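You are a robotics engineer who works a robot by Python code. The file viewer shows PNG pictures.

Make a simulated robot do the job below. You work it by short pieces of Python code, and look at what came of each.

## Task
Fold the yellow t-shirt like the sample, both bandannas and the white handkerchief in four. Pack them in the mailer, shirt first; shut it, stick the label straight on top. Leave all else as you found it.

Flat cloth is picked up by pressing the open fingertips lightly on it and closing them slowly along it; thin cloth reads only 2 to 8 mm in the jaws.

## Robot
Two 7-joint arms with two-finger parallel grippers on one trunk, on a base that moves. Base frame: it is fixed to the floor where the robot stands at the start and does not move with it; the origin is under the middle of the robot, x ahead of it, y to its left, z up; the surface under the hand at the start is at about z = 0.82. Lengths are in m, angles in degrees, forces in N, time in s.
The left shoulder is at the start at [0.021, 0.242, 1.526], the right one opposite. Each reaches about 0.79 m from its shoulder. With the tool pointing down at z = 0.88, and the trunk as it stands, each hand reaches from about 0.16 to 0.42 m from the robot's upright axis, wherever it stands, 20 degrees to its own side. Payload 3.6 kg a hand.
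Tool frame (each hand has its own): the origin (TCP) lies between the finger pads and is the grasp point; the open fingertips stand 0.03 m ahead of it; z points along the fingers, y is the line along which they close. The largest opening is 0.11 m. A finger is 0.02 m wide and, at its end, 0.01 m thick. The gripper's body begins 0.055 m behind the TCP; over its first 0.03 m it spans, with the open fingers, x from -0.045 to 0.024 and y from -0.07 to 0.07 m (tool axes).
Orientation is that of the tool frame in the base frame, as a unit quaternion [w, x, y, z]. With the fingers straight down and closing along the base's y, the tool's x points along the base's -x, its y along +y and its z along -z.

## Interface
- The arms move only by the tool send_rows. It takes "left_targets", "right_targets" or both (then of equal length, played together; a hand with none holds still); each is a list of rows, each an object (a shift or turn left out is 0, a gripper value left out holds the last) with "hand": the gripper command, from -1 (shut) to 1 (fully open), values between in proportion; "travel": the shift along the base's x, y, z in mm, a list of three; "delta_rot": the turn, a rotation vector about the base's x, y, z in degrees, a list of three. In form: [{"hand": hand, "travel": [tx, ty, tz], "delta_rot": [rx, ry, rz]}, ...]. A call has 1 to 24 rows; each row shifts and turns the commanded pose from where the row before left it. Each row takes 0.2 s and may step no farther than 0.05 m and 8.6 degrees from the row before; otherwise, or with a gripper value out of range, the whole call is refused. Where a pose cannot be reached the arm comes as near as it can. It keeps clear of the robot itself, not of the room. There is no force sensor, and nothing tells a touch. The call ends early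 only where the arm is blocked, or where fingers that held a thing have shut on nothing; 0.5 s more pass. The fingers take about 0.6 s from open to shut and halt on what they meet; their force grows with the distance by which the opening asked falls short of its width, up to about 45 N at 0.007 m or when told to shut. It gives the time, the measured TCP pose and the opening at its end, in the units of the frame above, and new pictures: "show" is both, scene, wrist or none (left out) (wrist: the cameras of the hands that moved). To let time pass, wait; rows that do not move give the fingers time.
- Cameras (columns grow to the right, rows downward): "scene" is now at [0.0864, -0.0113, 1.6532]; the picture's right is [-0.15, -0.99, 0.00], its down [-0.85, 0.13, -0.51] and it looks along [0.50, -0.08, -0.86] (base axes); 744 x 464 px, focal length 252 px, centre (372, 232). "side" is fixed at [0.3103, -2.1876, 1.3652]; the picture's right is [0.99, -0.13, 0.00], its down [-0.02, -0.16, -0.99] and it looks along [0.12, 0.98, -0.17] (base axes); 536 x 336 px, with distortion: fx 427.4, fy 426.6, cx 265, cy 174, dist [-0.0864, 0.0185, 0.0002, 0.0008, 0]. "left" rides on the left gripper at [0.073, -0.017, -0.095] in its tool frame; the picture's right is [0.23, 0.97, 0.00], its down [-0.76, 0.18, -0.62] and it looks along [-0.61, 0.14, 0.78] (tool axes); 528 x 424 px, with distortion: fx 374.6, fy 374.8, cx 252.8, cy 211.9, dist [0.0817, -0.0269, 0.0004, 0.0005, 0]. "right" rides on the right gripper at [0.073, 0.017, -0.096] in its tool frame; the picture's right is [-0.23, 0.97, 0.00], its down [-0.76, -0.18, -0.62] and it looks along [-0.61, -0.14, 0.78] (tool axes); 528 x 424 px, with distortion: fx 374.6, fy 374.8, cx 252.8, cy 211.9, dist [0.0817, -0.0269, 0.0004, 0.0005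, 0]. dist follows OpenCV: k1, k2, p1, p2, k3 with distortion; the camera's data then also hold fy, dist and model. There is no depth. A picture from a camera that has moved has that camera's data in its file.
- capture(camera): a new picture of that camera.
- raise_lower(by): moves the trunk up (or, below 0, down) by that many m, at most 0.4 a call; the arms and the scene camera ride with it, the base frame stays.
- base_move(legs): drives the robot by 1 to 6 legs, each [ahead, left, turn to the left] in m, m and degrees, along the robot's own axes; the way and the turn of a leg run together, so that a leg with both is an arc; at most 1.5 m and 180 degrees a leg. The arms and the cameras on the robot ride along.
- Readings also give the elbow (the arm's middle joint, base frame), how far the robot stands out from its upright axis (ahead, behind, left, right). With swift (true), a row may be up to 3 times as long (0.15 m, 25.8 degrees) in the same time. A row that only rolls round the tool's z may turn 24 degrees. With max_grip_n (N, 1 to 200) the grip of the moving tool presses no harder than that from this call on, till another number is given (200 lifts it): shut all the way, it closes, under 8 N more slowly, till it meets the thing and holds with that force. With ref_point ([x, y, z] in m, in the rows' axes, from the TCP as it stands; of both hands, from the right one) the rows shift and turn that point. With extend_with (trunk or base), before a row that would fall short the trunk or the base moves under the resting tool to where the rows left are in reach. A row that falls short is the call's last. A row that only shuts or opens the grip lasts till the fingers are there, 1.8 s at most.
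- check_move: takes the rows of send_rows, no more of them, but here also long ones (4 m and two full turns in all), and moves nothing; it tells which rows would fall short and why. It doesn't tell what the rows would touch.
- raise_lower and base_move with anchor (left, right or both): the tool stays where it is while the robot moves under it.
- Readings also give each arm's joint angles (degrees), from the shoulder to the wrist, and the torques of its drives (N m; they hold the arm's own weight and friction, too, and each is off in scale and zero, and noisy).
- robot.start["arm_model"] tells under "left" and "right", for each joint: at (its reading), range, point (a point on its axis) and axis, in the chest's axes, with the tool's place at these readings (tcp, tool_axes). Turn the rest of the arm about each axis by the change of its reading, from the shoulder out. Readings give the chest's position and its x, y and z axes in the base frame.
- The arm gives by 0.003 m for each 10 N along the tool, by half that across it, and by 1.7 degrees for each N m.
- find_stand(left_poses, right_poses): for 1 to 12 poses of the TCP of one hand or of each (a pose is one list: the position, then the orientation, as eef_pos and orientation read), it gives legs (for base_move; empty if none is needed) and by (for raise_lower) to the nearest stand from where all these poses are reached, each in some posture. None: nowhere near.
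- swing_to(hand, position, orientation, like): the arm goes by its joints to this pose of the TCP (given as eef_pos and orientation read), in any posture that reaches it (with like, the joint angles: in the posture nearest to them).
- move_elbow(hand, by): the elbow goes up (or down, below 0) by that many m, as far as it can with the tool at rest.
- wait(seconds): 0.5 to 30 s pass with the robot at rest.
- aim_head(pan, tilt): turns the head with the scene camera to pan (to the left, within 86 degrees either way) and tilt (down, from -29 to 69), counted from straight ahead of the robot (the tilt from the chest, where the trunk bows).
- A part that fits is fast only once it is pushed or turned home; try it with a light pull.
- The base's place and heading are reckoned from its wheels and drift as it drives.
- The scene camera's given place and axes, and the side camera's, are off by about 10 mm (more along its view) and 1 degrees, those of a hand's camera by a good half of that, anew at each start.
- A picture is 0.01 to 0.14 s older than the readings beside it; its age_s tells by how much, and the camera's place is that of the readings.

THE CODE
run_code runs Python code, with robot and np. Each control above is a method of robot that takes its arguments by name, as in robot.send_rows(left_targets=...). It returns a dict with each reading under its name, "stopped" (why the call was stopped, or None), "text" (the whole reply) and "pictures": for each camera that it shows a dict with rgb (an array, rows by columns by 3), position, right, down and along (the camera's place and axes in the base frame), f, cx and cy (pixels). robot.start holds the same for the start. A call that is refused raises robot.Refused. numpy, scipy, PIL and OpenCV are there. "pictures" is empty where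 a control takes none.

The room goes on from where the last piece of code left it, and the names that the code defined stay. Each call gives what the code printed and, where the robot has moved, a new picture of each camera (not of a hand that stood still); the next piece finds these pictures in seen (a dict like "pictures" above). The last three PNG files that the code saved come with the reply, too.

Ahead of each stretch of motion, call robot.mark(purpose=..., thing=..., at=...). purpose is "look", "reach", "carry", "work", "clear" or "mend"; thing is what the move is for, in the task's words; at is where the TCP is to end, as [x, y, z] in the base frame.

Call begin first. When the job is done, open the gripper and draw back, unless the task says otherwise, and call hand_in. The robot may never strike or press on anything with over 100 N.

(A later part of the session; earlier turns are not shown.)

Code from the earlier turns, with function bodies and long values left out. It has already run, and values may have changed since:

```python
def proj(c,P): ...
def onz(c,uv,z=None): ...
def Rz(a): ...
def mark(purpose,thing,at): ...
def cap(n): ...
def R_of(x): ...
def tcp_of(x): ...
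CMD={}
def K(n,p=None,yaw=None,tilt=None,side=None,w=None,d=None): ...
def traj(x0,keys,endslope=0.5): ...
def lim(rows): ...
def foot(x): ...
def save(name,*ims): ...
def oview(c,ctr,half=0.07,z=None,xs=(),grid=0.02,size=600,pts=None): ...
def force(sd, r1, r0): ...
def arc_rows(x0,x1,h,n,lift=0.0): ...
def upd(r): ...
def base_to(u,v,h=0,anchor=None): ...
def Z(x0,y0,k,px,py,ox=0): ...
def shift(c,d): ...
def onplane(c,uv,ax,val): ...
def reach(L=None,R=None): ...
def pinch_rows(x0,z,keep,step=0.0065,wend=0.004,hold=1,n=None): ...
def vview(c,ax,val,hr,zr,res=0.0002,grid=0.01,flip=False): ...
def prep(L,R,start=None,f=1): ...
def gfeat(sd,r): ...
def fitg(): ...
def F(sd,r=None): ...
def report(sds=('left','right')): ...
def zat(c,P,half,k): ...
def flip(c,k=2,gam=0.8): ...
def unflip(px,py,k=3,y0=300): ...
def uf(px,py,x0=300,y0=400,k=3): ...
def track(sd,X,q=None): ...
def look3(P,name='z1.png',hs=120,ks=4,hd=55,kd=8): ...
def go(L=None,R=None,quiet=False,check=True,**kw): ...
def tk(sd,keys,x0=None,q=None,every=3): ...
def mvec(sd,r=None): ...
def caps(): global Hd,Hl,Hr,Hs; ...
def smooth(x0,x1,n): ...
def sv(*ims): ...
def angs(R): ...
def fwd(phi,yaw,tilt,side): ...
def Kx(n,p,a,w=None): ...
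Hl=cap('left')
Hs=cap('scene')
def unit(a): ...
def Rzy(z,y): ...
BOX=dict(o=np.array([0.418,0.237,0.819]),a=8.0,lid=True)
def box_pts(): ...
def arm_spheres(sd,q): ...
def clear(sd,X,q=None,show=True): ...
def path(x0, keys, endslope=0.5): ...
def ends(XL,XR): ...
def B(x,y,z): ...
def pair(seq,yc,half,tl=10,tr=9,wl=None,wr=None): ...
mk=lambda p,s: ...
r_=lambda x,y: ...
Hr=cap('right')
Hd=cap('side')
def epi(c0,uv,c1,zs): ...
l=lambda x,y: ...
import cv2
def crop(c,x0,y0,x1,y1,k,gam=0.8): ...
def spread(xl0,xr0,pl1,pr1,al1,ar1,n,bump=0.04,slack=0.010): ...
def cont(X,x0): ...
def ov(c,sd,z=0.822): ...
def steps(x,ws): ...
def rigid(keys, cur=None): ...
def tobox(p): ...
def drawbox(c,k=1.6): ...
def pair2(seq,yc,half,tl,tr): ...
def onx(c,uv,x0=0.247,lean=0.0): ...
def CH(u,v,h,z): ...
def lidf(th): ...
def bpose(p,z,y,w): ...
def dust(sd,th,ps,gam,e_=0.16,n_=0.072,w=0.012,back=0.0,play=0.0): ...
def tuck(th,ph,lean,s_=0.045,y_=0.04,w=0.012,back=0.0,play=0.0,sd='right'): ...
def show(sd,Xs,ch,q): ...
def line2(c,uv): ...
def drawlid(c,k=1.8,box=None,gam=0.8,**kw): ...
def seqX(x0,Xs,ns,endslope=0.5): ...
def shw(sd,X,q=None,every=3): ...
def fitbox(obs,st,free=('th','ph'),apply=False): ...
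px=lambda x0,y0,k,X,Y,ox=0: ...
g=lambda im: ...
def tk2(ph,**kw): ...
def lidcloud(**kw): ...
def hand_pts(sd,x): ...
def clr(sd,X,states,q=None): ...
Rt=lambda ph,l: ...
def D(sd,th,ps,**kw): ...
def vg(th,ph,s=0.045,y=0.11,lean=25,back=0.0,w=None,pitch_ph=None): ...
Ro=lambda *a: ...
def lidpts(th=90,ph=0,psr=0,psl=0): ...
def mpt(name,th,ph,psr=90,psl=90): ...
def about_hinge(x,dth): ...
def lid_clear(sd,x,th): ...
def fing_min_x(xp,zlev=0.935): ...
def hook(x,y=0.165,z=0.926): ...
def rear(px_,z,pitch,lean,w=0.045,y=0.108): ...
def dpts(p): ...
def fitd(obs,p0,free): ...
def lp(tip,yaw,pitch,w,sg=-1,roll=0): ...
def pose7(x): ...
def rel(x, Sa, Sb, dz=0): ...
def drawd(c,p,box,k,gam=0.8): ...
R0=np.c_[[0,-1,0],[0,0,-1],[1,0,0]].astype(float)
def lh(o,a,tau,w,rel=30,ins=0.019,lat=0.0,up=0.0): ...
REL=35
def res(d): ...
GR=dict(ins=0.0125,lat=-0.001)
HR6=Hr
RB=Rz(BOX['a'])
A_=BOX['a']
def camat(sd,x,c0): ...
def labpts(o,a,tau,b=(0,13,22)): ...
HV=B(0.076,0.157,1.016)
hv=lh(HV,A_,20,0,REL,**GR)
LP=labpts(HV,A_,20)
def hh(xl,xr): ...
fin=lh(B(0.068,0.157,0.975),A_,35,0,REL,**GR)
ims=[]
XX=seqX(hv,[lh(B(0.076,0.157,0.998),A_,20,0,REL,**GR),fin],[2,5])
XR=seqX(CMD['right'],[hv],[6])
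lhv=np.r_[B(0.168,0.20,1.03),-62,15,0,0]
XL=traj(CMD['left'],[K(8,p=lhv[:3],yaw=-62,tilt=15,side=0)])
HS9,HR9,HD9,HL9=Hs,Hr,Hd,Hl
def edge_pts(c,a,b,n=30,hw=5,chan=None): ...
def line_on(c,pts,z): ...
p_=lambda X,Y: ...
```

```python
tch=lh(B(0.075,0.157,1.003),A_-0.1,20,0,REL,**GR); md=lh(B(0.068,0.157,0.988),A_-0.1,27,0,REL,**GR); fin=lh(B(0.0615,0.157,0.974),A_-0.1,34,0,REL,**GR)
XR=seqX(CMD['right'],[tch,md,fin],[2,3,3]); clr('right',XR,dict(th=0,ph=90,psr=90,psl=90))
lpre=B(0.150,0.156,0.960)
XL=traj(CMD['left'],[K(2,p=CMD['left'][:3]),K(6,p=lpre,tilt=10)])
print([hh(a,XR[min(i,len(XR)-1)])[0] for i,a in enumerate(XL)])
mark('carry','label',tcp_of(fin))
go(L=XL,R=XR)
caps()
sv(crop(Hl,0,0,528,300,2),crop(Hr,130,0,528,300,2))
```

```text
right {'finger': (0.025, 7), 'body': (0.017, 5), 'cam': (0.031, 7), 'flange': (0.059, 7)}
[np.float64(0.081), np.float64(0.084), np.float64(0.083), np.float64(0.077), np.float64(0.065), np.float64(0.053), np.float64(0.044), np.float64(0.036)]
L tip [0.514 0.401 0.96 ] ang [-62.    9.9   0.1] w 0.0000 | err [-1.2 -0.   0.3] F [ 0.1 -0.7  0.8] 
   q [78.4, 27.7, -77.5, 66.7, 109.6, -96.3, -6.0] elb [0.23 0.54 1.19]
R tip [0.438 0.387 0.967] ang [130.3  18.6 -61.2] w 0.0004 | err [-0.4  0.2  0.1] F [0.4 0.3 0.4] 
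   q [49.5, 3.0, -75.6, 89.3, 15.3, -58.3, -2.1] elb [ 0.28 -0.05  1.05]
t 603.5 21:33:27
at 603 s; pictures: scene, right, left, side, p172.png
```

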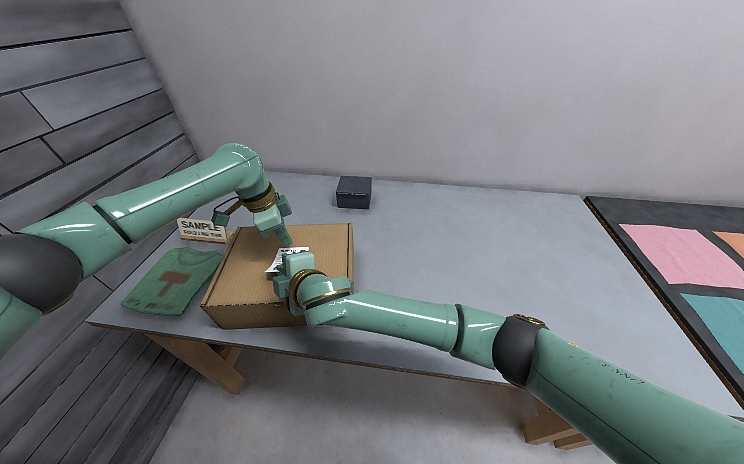

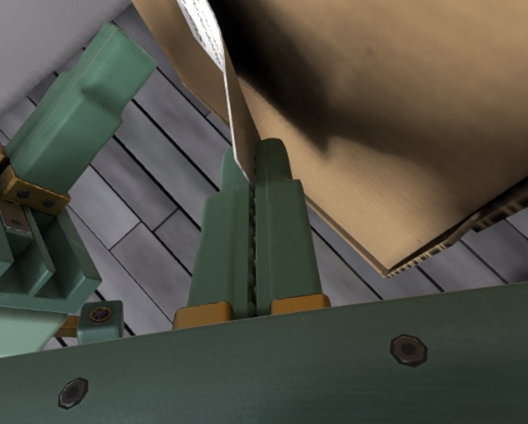

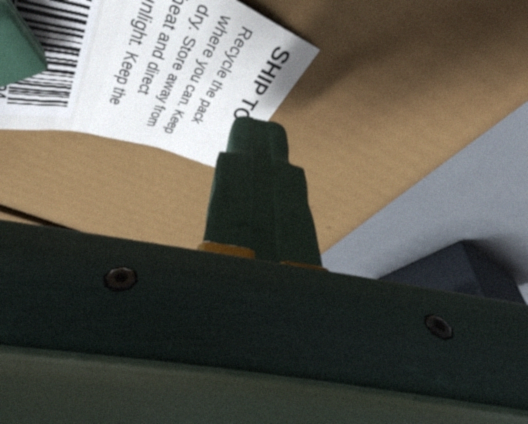

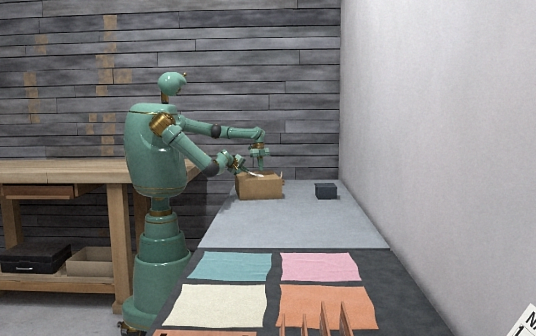

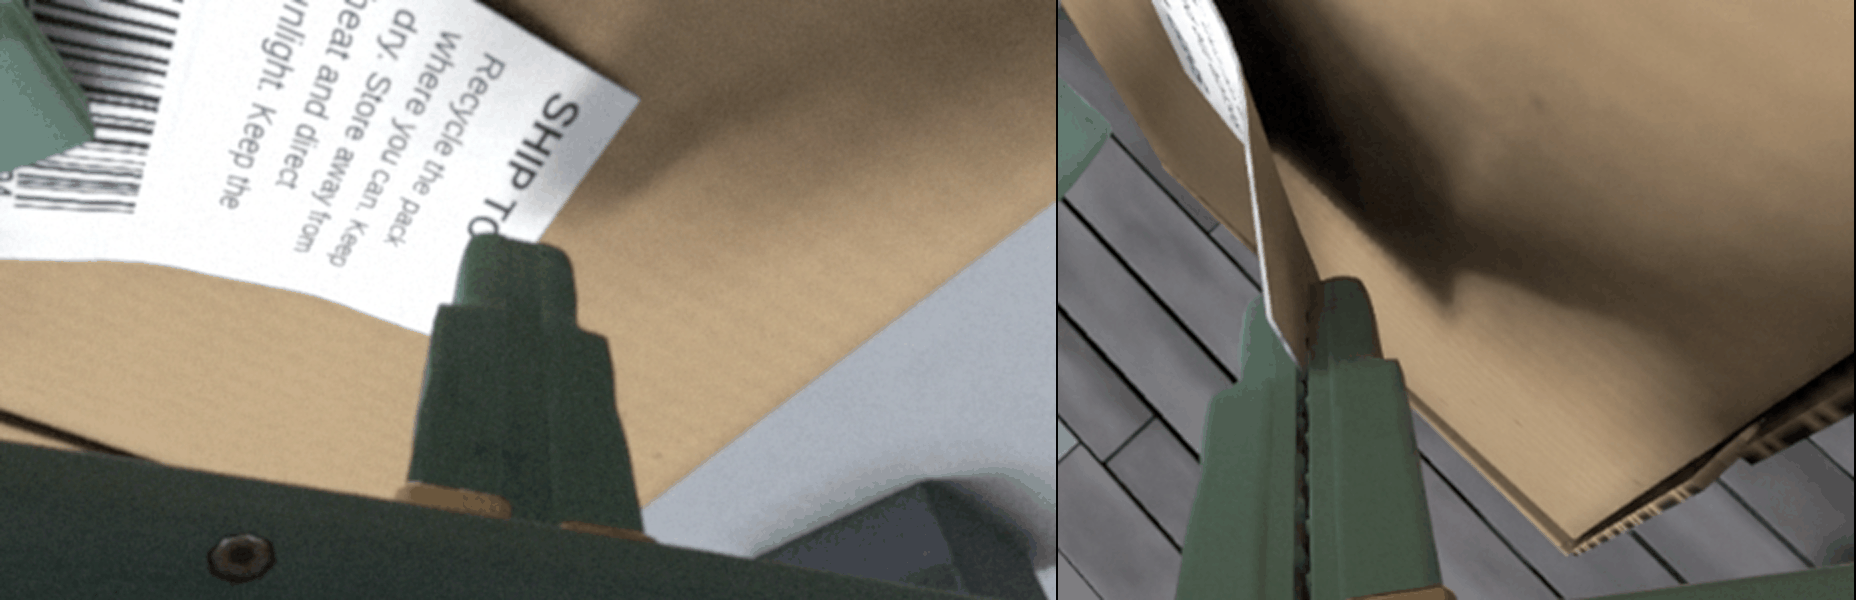

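```python
p_=lambda X,Y:px(0,0,2,X,Y)
for nm,a,b,z in[('back',p_(1054,203),p_(646,506),0.934),('far',p_(640,100),p_(540,238),0.935),('leftedge',p_(478,2),p_(640,100),0.935)]:
    an,m,s=line_on(Hl,edge_pts(Hl,a,b),z); print(nm,round(an,2),tobox(m).round(4),round(s*1000,2))
for z in(0.935,0.94): print([tobox(q).round(4) for q in onz(Hl,[p_(640,100),p_(315,295),p_(160,263),p_(432,335)],z)])
print(tobox(mvec('left')))
```

```text
back 9.81 [0.24  0.161 0.934] 0.07
far 9.86 [0.157 0.173 0.935] 0.03
leftedge 12.28 [0.14  0.189 0.935] 0.02
[array([0.157, 0.19 , 0.935]), array([0.12 , 0.113, 0.935]), array([0.087, 0.102, 0.935]), array([0.149, 0.116, 0.935])]
[array([0.155, 0.191, 0.94 ]), array([0.12 , 0.117, 0.94 ]), array([0.087, 0.107, 0.94 ]), array([0.148, 0.12 , 0.94 ])]
[0.149 0.156 0.96 ]
at 603 s; pictures: none, as the robot has not moved
```

```python
XL=traj(CMD['left'],[K(2,p=B(0.140,0.152,0.943)),K(3,p=B(0.139,0.152,0.932))])
print([hh(a,CMD['right']) for a in XL])
mark('work','label',tcp_of(XL[-1]))
go(L=XL); print(F('right'))
caps()
sv(crop(Hl,0,0,528,300,2),crop(Hr,130,0,528,300,2))
```

```text
[(np.float64(0.032), 'body', 'body'), (np.float64(0.027), 'body', 'body'), (np.float64(0.027), 'body', 'finger'), (np.float64(0.023), 'body', 'finger'), (np.float64(0.021), 'body', 'finger')]
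L tip [0.504 0.395 0.932] ang [-62.    9.9   0.1] w 0.0000 | err [-1.1  0.2  0.5] F [-0.9 -0.6  2. ] 
   q [76.2, 28.4, -79.7, 68.6, 107.1, -91.8, -6.4] elb [0.22 0.54 1.18]
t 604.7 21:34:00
[ 1.1  0.7 -0.3]
at 605 s; pictures: scene, left, side, p173.png
```

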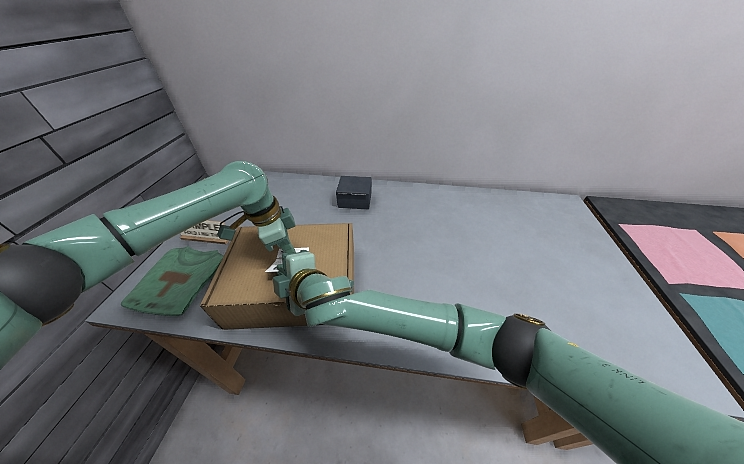

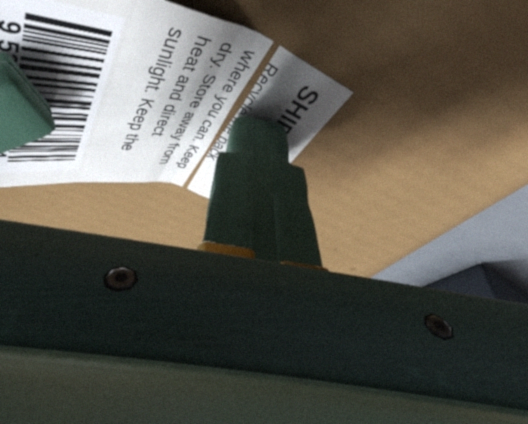

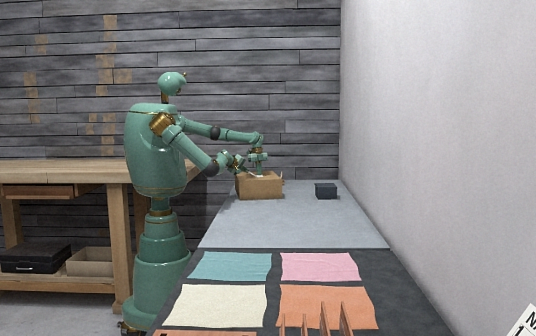

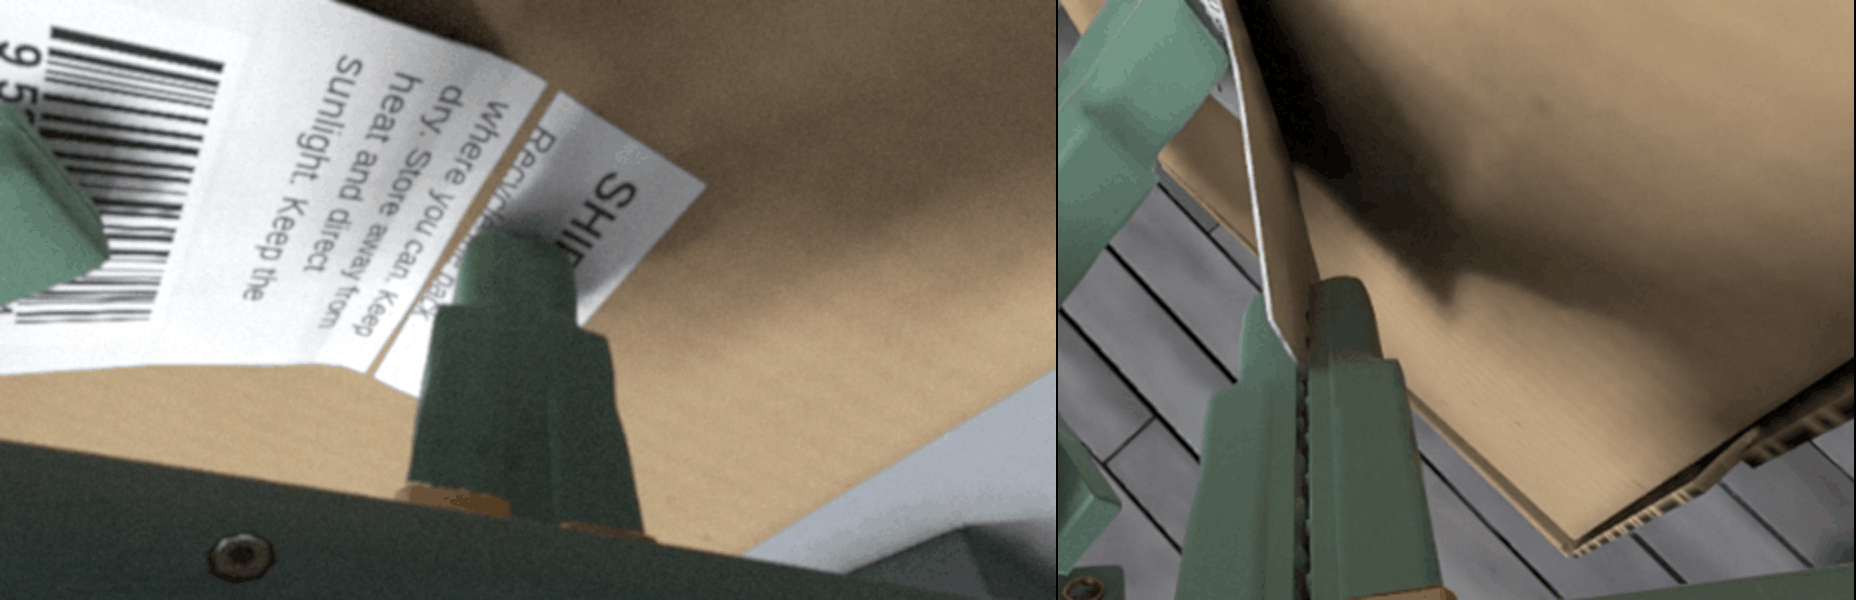

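```python
x0=CMD['right'].copy(); xo=x0.copy(); xo[6]=0.018
w1=xo.copy(); w1[:3]+=RB@[-0.024,-0.005,0.010]; w2=xo.copy(); w2[:3]+=RB@[-0.042,-0.025,0.035]
XR=np.vstack([xo,xo,seqX(xo,[w1,w2],[3,2])]); clr('right',XR,dict(th=0,ph=90,psr=90,psl=90))
XL=traj(CMD['left'],[K(2,p=CMD['left'][:3]+[0,0,-0.001]),K(2,p=CMD['left'][:3]+[0,0,-0.0035])])
mark('clear','label',tcp_of(w2))
go(L=XL,R=XR)
caps()
sv(crop(Hl,0,0,528,300,2),crop(Hr,130,0,528,300,2))
```

```text
right {'finger': (0.017, 0), 'body': (0.019, 0), 'cam': (0.031, 1), 'flange': (0.059, 1)}
L tip [0.504 0.395 0.93 ] ang [-62.1  10.    0.2] w 0.0000 | err [-1.1  0.1  2. ] F [ 1.5 -0.6  4. ] 
   q [75.9, 28.4, -79.6, 68.6, 106.6, -91.4, -6.5] elb [0.22 0.54 1.18]
R tip [0.401 0.354 1.002] ang [130.3  18.5 -61.2] w 0.0184 | err [-0.8 -0.4 -0.3] F [-0.8 -1.8  0.9] 
   q [46.3, 7.8, -73.4, 105.6, 19.4, -71.3, -0.6] elb [ 0.27 -0.08  1.04]
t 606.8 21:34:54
at 607 s; pictures: scene, right, side, p174.png
```

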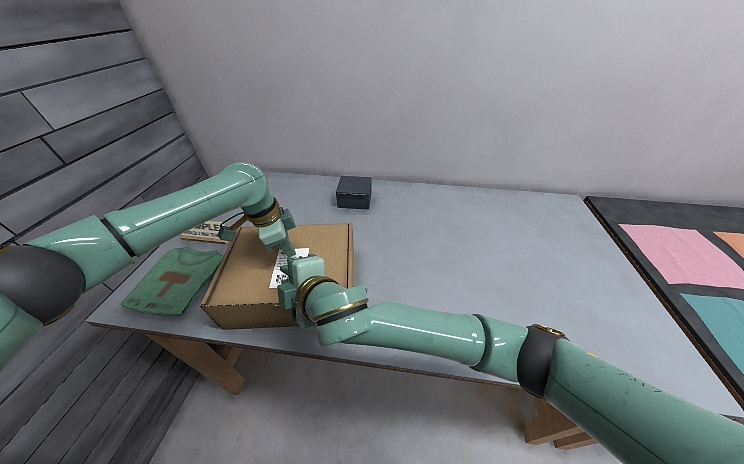

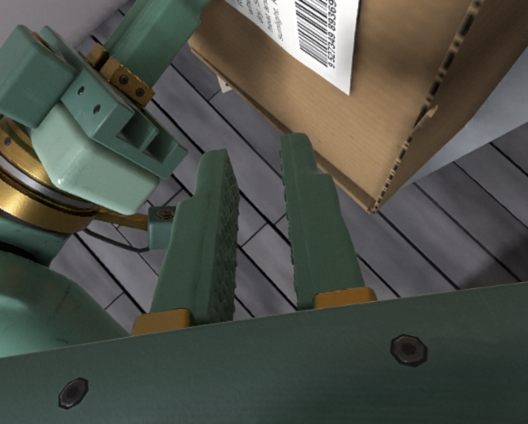

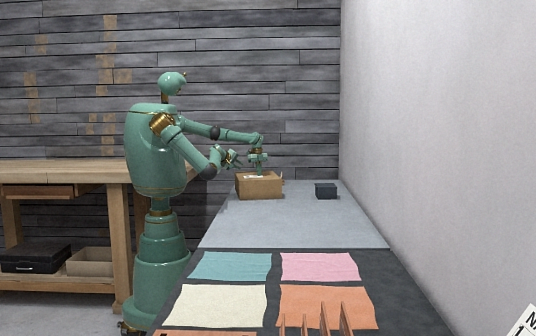

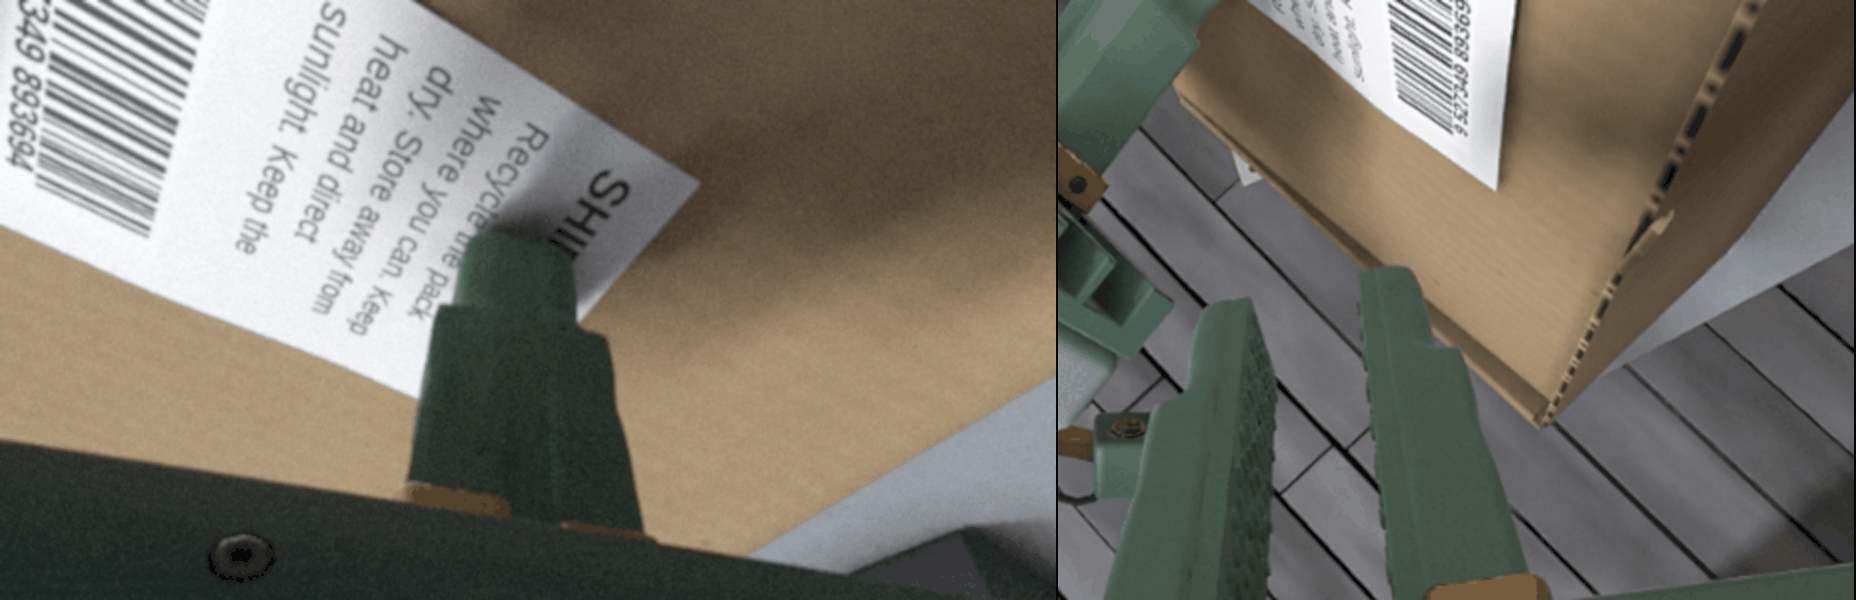

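```python
x0=CMD['right'].copy(); rest=lp([0.40,0.10,1.07],25,35,0.06)
XR=seqX(x0,[np.r_[B(-0.005,0.03,1.045),lp([0,0,0],40,32,0.035,roll=0)[3:]],rest],[4,5])
print(np.round(XR,3)); clr('right',XR,dict(th=0,ph=90,psr=90,psl=90)); shw('right',XR)
XL=traj(CMD['left'],[K(3,p=CMD['left'][:3]+[0,0,-0.003])])
print(reach(XL,XR)[:200])
```

```text
[[  0.398   0.336   1.01  130.193  14.033 -60.275   0.021]
 [  0.393   0.31    1.023 130.065   9.356 -59.502   0.025]
 [  0.388   0.279   1.035 130.001   4.678 -58.747   0.03 ]
 [  0.386   0.249   1.045 130.      0.    -58.      0.035]
 [  0.387   0.218   1.052 127.      0.063 -57.402   0.04 ]
 [  0.39    0.184   1.058 124.      0.094 -56.801   0.046]
 [  0.394   0.15    1.063 121.      0.094 -56.199   0.052]
 [  0.398   0.121   1.067 118.      0.063 -55.598   0.057]
 [  0.4     0.1     1.07  115.     -0.    -55.      0.06 ]]
right {}
r [0.002 0.059 1.035] [130.   5. -59.] q [ 47.  15. -72. 123.  31. -94.  -4.] err [0. 0.] elb [-0.17 -0.31  1.05] wr [-0.16 -0.04  1.15]
r [-0.013 -0.035  1.058] [124.   0. -57.] q [  45.   26.  -65.  138.   40. -110.    0.] err [0. 0.] elb [-0.19 -0.37  1.05] wr [-0.18 -0.11  1.18]
r [-0.018 -0.119  1.07 ] [115.  -0. -55.] q [  78.   40.  -90.  143.   61. -114.   33.] err [10.4  5.4] elb [-0.14 -0.44  1.2 ] wr [-0.18 -0.15  1.21]
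right hand would fall short: row 8, 9 (row 8: joint 4 at its end (1 is at the shoulder); short by 0.01 m and 1.0 degrees; the last pose is in reach with the trunk moved by 0.05 m; with extend_with the
at 607 s; pictures: scene, side
```

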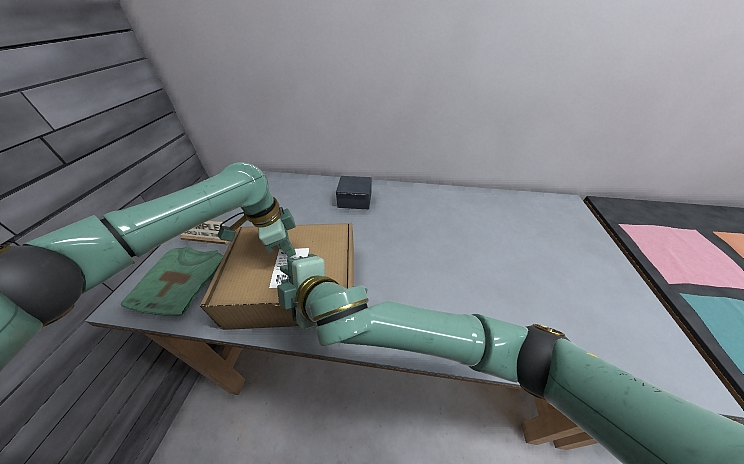

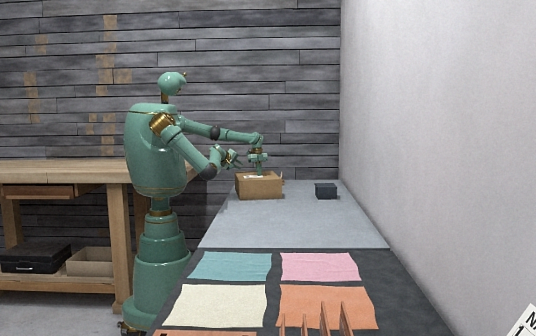

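```python
rest=lp([0.48,0.13,1.04],42,28,0.08)
XR=seqX(x0,[np.r_[[0.425,0.26,1.035],lp([0,0,0],42,28,0.04)[3:]],rest],[4,4])
clr('right',XR,dict(th=0,ph=90,psr=90,psl=90)); shw('right',XR)
mark('work','label',tcp_of(XL[-1]))
go(L=XL,R=XR)
caps()
sv(Hl['rgb'],Hr['rgb'],crop(Hs,195,200,375,340,5))
```

```text
right {'finger': (0.058, 0)}
r [0.033 0.062 1.029] [132.   5. -62.] q [ 50.  17. -73. 117.  26. -82.  -7.] err [0. 0.] elb [-0.17 -0.32  1.06] wr [-0.13 -0.05  1.13]
r [ 0.05  -0.041  1.038] [132.  -0. -62.] q [ 52.  36. -71. 126.  30. -73. -13.] err [0. 0.] elb [-0.19 -0.42  1.1 ] wr [-0.11 -0.14  1.14]
r [ 0.066 -0.104  1.04 ] [132.  -0. -62.] q [ 54.  48. -69. 127.  31. -61. -19.] err [0. 0.] elb [-0.21 -0.47  1.13] wr [-0.1  -0.21  1.14]
L tip [0.504 0.395 0.93 ] ang [-62.1   9.9   0.3] w 0.0000 | err [-1.1  0.2  4.8] F [-0.   0.1 11.1] 
   q [75.9, 28.4, -79.6, 68.6, 106.5, -91.4, -6.5] elb [0.22 0.54 1.18]
R tip [0.48  0.13  1.041] ang [132.2   0.  -62.1] w 0.0796 | err [-0.4  0.3  1.1] F [-0.9 -0.7  1.3] 
   q [54.5, 48.6, -70.3, 127.2, 31.4, -60.3, -18.1] elb [ 0.27 -0.28  1.13]
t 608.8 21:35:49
at 609 s; pictures: scene, right, side, p175.png
```

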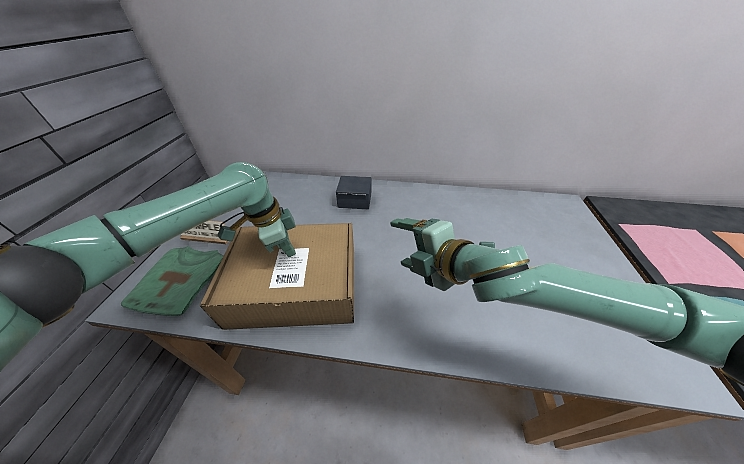

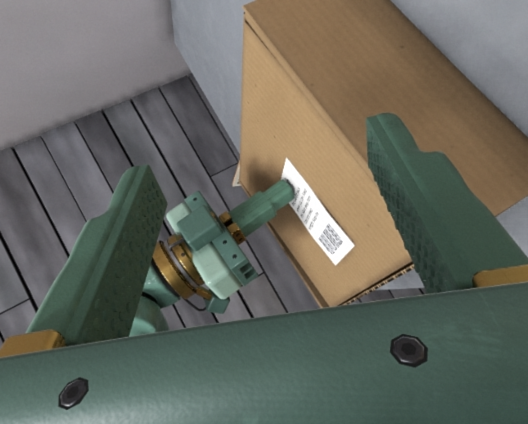

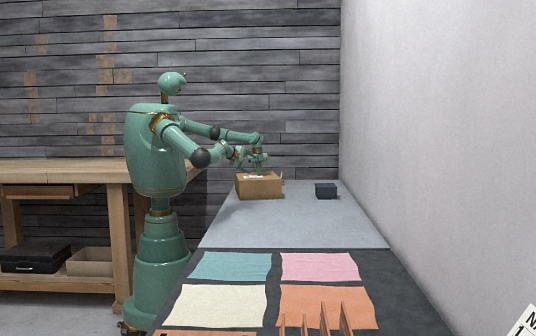

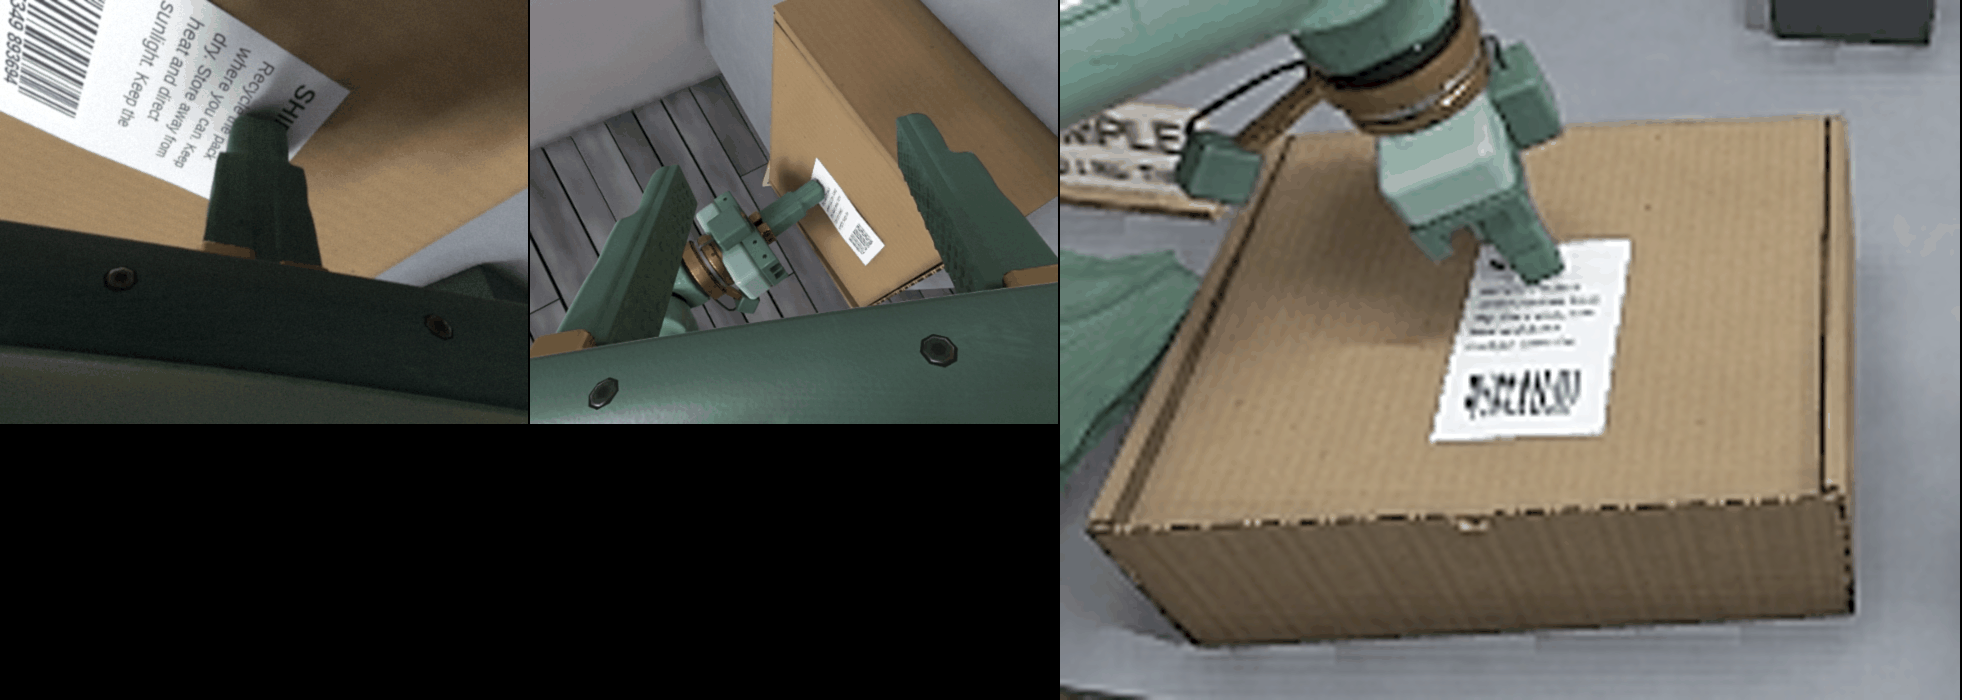

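```python
def dab(x,y,zc,zl=0.944):
    b=tobox(CMD['left'])
    return traj(CMD['left'],[K(1,p=B(b[0]-0.002,b[1],0.935)),K(1,p=B((b[0]+x)/2,(b[1]+y)/2,zl)),K(1,p=B(x+0.001,y,0.939)),K(2,p=B(x,y,zc)),K(1,p=B(x,y,zc))])
XL=dab(0.098,0.151,0.9238); mark('work','label',tcp_of(XL[-1])); go(L=XL); Hm=cap('right')
XL=dab(0.056,0.151,0.9223); mark('work','label',tcp_of(XL[-1])); go(L=XL)
caps()
sv(crop(Hm,250,130,400,290,4),crop(Hr,250,130,400,290,4),Hl['rgb'])
```

```text
L tip [0.465 0.387 0.929] ang [-62.1  10.    0.4] w 0.0000 | err [-0.8 -0.4  5.1] F [2.  0.4 9.9] 
   q [74.4, 34.5, -80.8, 82.6, 104.6, -90.7, 1.3] elb [0.2  0.57 1.18]
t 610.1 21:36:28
L tip [0.423 0.379 0.927] ang [-62.1  10.    0.2] w 0.0000 | err [-1.2 -0.   5.1] F [ 2.   0.5 11.9] 
   q [73.0, 39.9, -82.0, 94.6, 102.5, -90.2, 8.2] elb [0.18 0.59 1.18]
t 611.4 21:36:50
at 612 s; pictures: scene, left, side, p176.png
```

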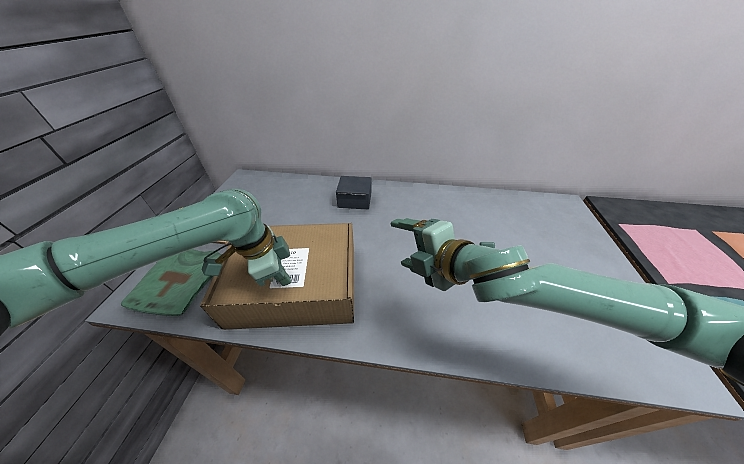

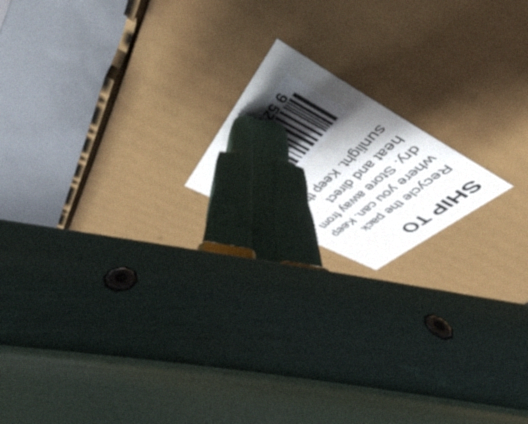

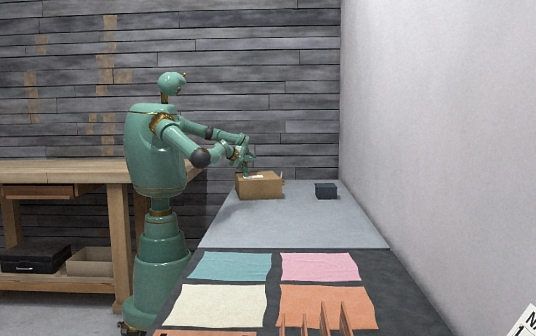

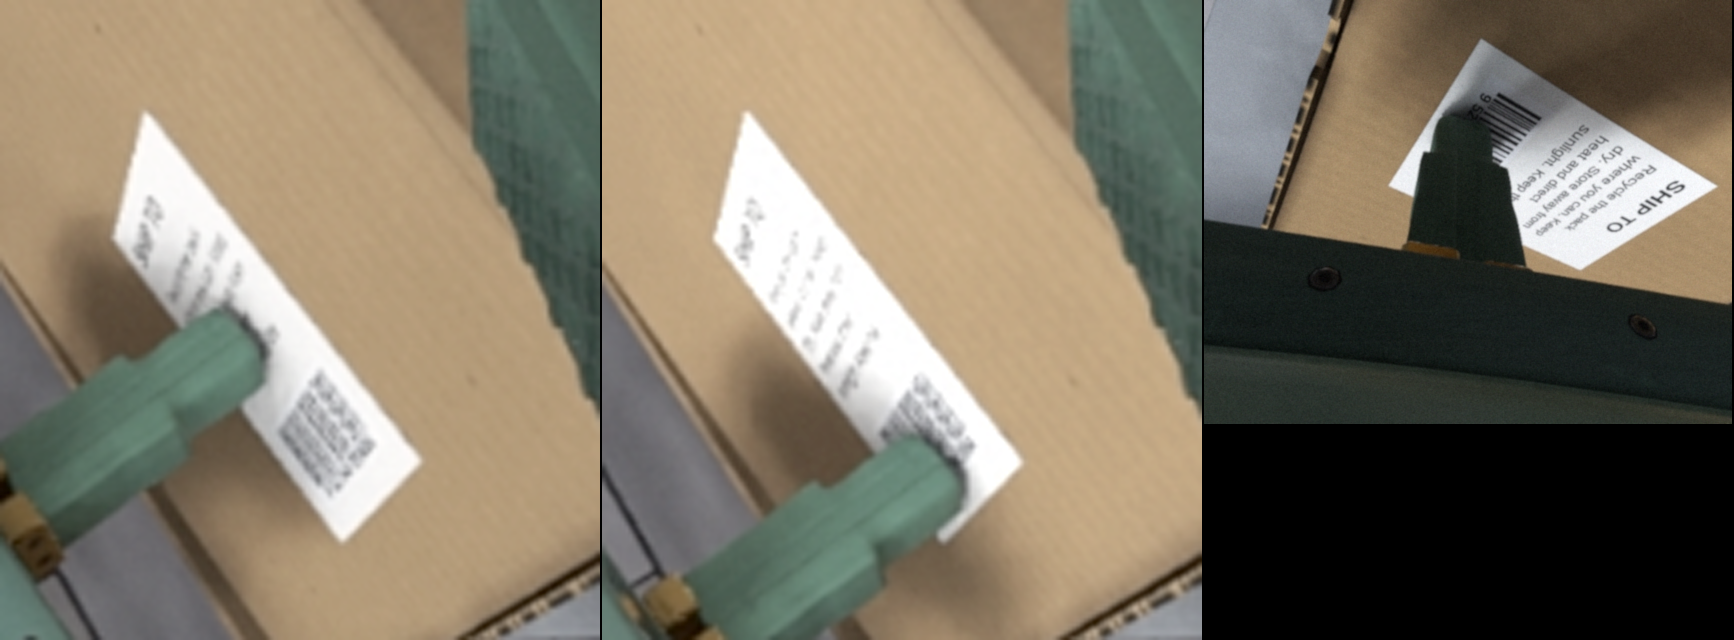

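```python
sv(crop(HR6,200,0,300,200,5,1.0),crop(HR9,200,0,300,200,5,1.0),crop(HL9,0,0,260,170,3,1.6))
# positions of lines at fixed distances from the near edge, in the grip frame
def toolpt(c,x,pl):
    Rl=R_of(x)@(Rz(REL)@R0).T; o=x[:3]-Rl@[GR['ins'],GR['lat'],0]; return proj(c,[o+Rl@p for p in pl])
print(toolpt(HR9,hv,[[d,-0.04,0] for d in(0,0.02,0.024,0.03,0.04,0.06)]).round(0))
p_=lambda X,Y:px(0,0,2,X,Y)
print([tobox(q).round(4) for q in onz(Hl,[(277,40),(185,186),(377,270),(513,186)],0.929)],tobox(mvec('left')),[tobox(q).round(4) for q in onz(Hl,[(232,122),(284,125)],0.929)])
```

```text
[[241. 153.]
 [232.  89.]
 [230.  77.]
 [228.  59.]
 [223.  31.]
 [216. -24.]]
[array([0.041, 0.19 , 0.929]), array([0.041, 0.118, 0.929]), array([0.153, 0.114, 0.929]), array([0.152, 0.188, 0.929])] [0.055 0.151 0.927] [array([0.043, 0.157, 0.929]), array([0.059, 0.166, 0.929])]
at 612 s; pictures: p177.png
```

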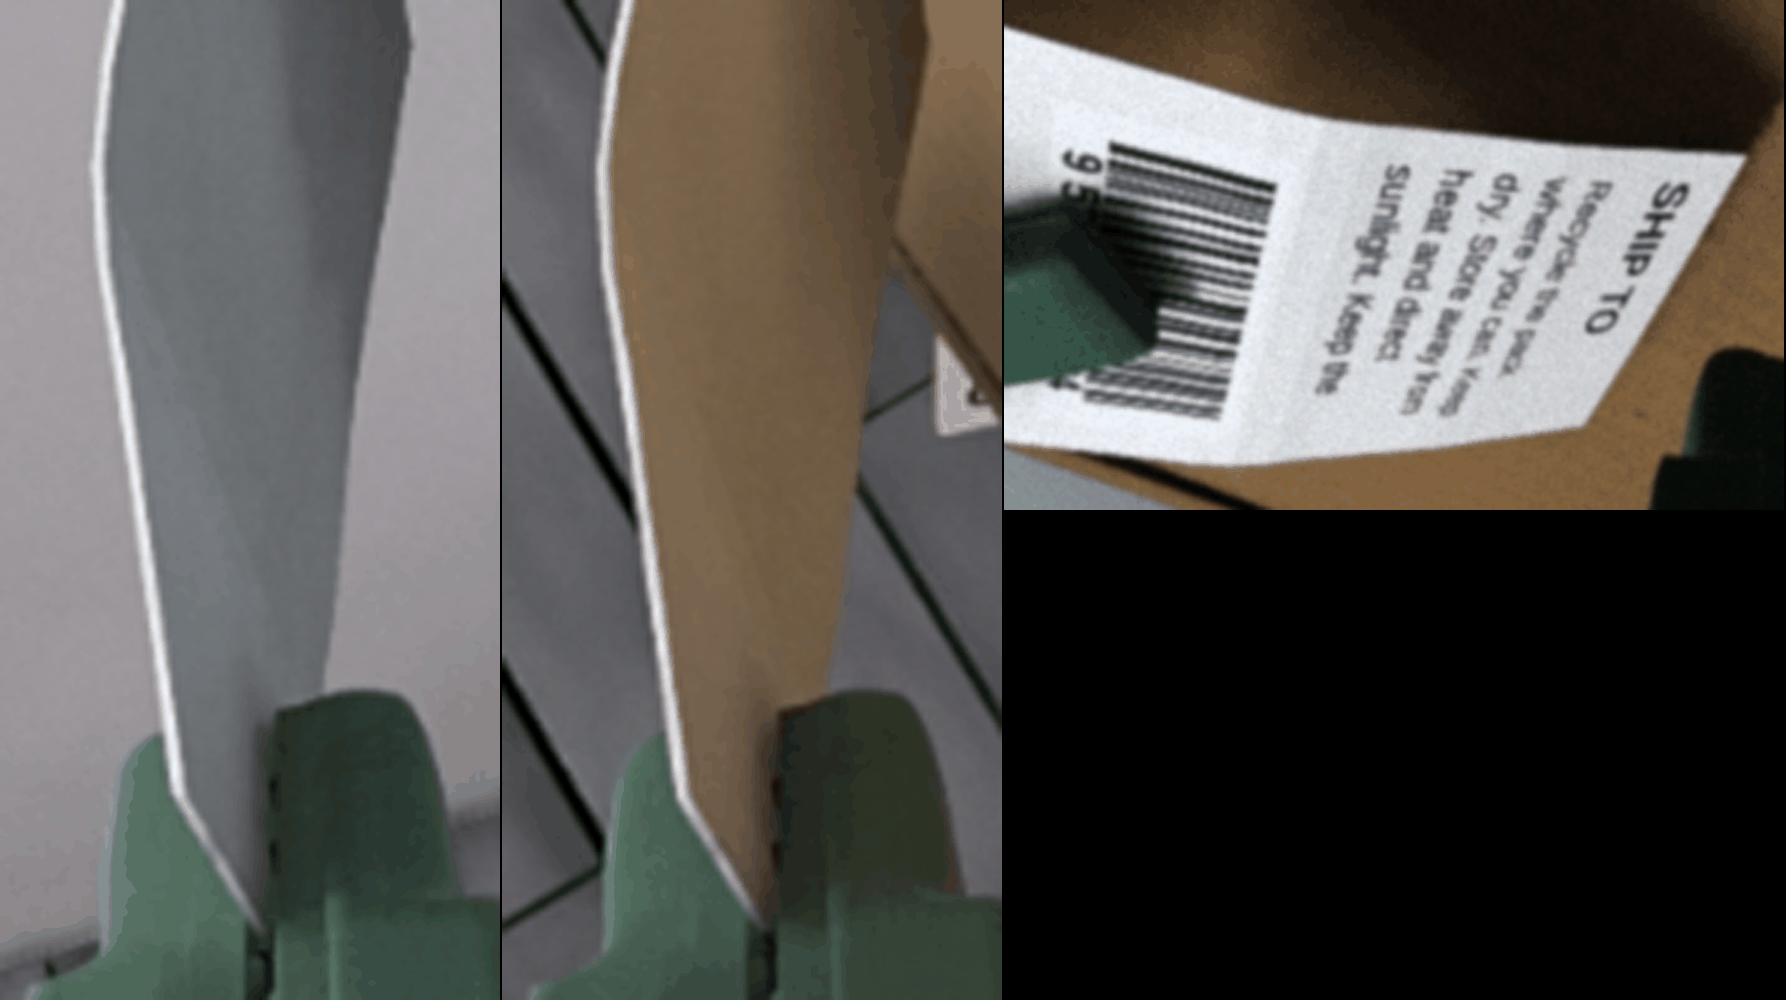

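```python
XL=traj(CMD['left'],[K(2,p=B(0.056,0.153,0.955),w=0.0),K(6,p=B(0.06,0.285,1.08),w=0.09)])
clr('left',XL[2:],dict(th=0,ph=90,psr=90,psl=90))
mark('clear','label',tcp_of(XL[-1]))
go(L=XL)
caps()
sv(crop(Hr,230,0,528,320,3),crop(Hs,190,205,370,340,6))
```

```text
left {'finger': (0.042, 0)}
L tip [0.403 0.512 1.08 ] ang [-61.9  10.3  -0. ] w 0.0900 | err [-1.2  0.  -0. ] F [ 1.  -0.2 -0.5] 
   q [89.0, 57.7, -76.8, 95.9, 128.7, -109.4, 1.4] elb [0.12 0.65 1.26]
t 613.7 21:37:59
at 614 s; pictures: scene, left, side, p178.png
```

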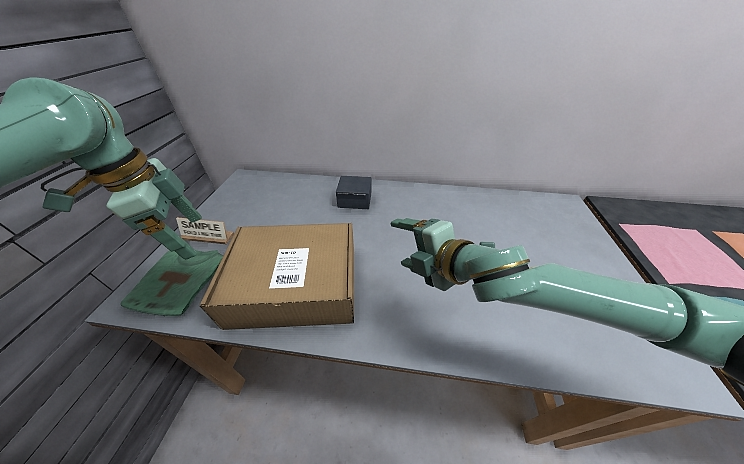

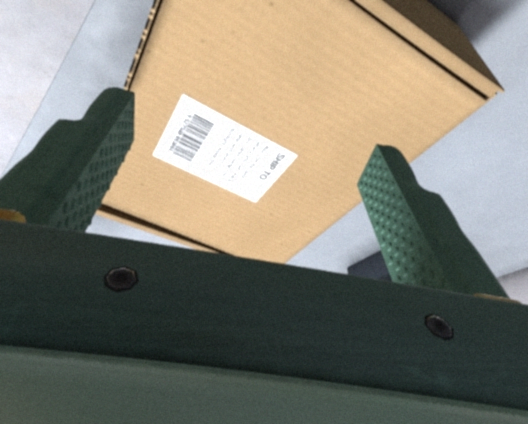

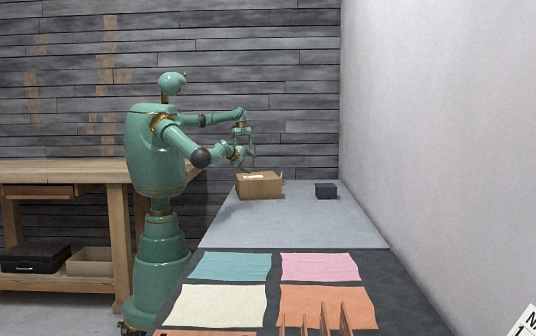

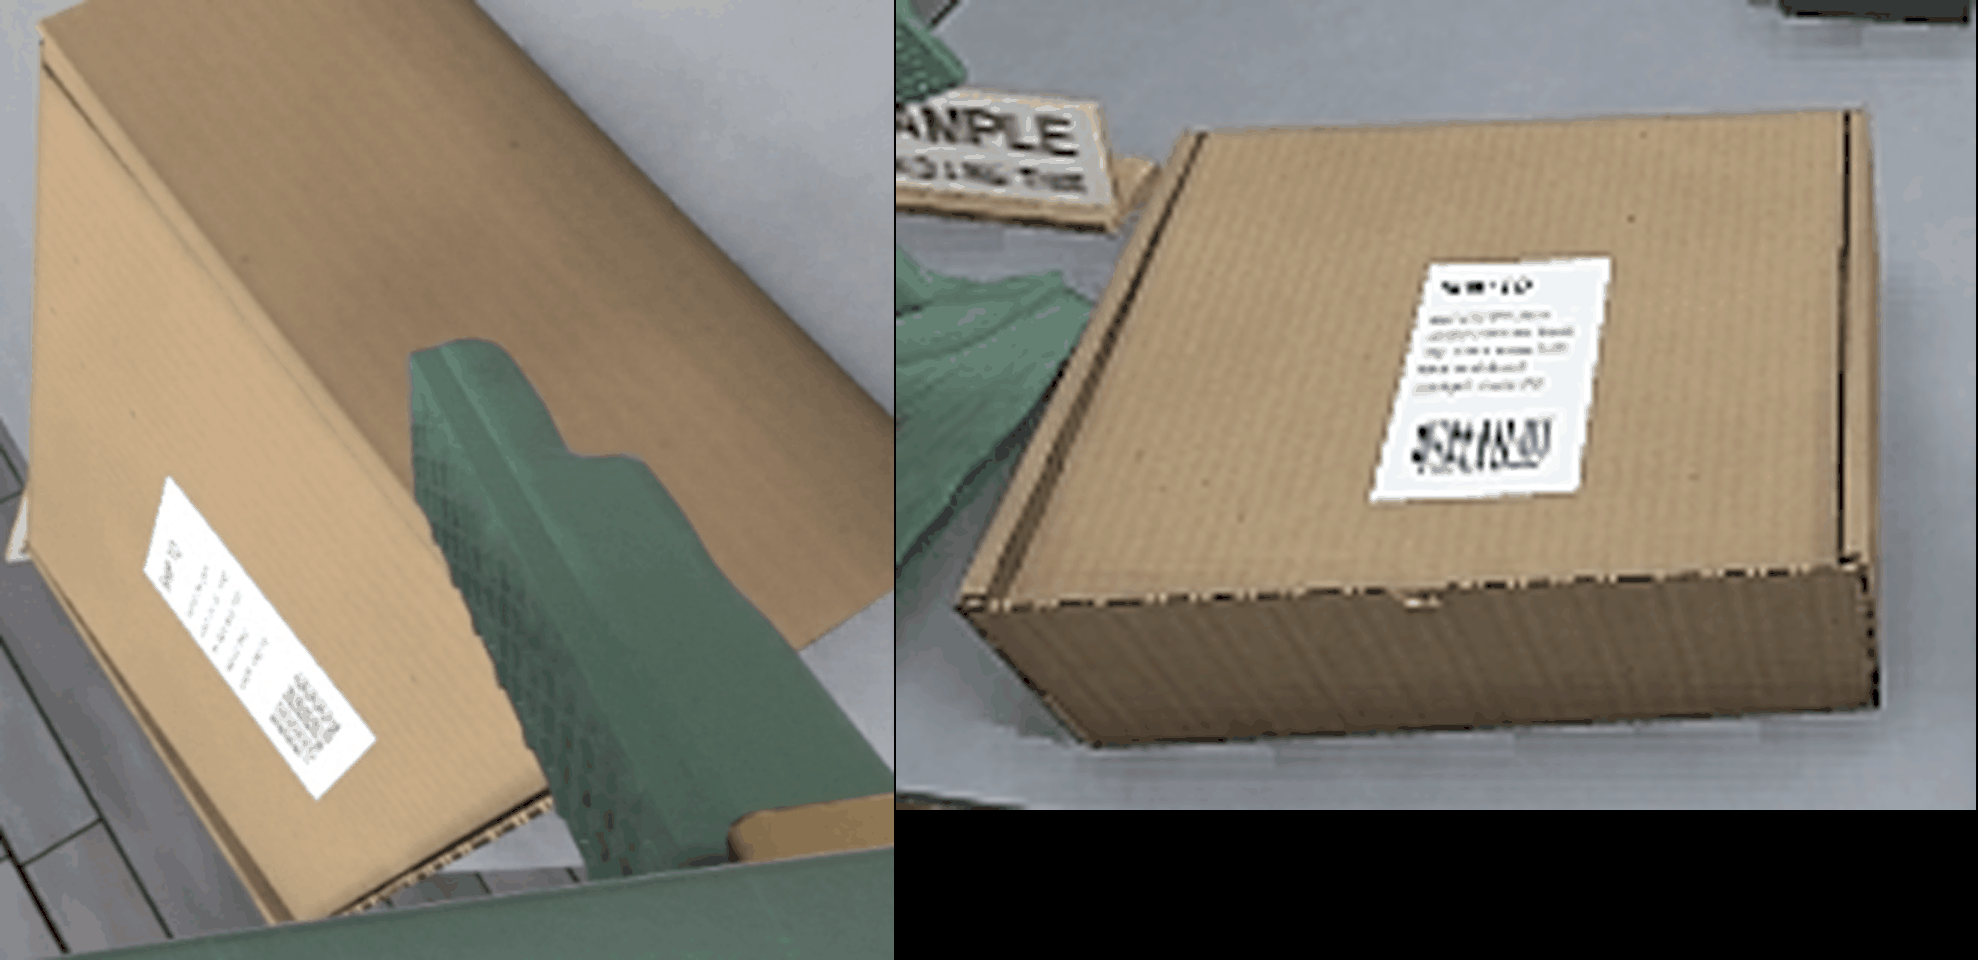

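```python
Ha=Hr; Hda=Hd
upd(robot.wait(seconds=3)); caps()
print('change right cam',np.abs(cv2.GaussianBlur(Ha['rgb'].astype(np.float32),(0,0),1.5)-cv2.GaussianBlur(Hr['rgb'].astype(np.float32),(0,0),1.5))[:300,230:].max().round(1))
for nm,a,b,z in[('lid back',(497,97),(415,160),0.933),('label far',(298,155),(258,202),0.930),('label left',(184,94),(298,155),0.929),('label right',(152,154),(258,202),0.929),('label near',(184,94),(152,154),0.927)]:
    an,m,s=line_on(Hl,edge_pts(Hl,a,b,hw=4),z); print(nm,round(an,2),tobox(m).round(3),round(s*1000,2))
s0=robot.start['pictures']['side']
sv(crop(s0,215,160,400,300,5),crop(Hd,215,160,400,300,5))
```

```text
change right cam 13.0
lid back 10.11 [0.241 0.279 0.933] 0.19
label far 10.18 [0.154 0.154 0.93 ] 0.09
label left 9.02 [0.095 0.189 0.929] 0.04
label right 8.54 [0.096 0.113 0.929] 0.11
label near 9.89 [0.041 0.154 0.927] 0.05
at 617 s; pictures: scene, side, p179.png
```

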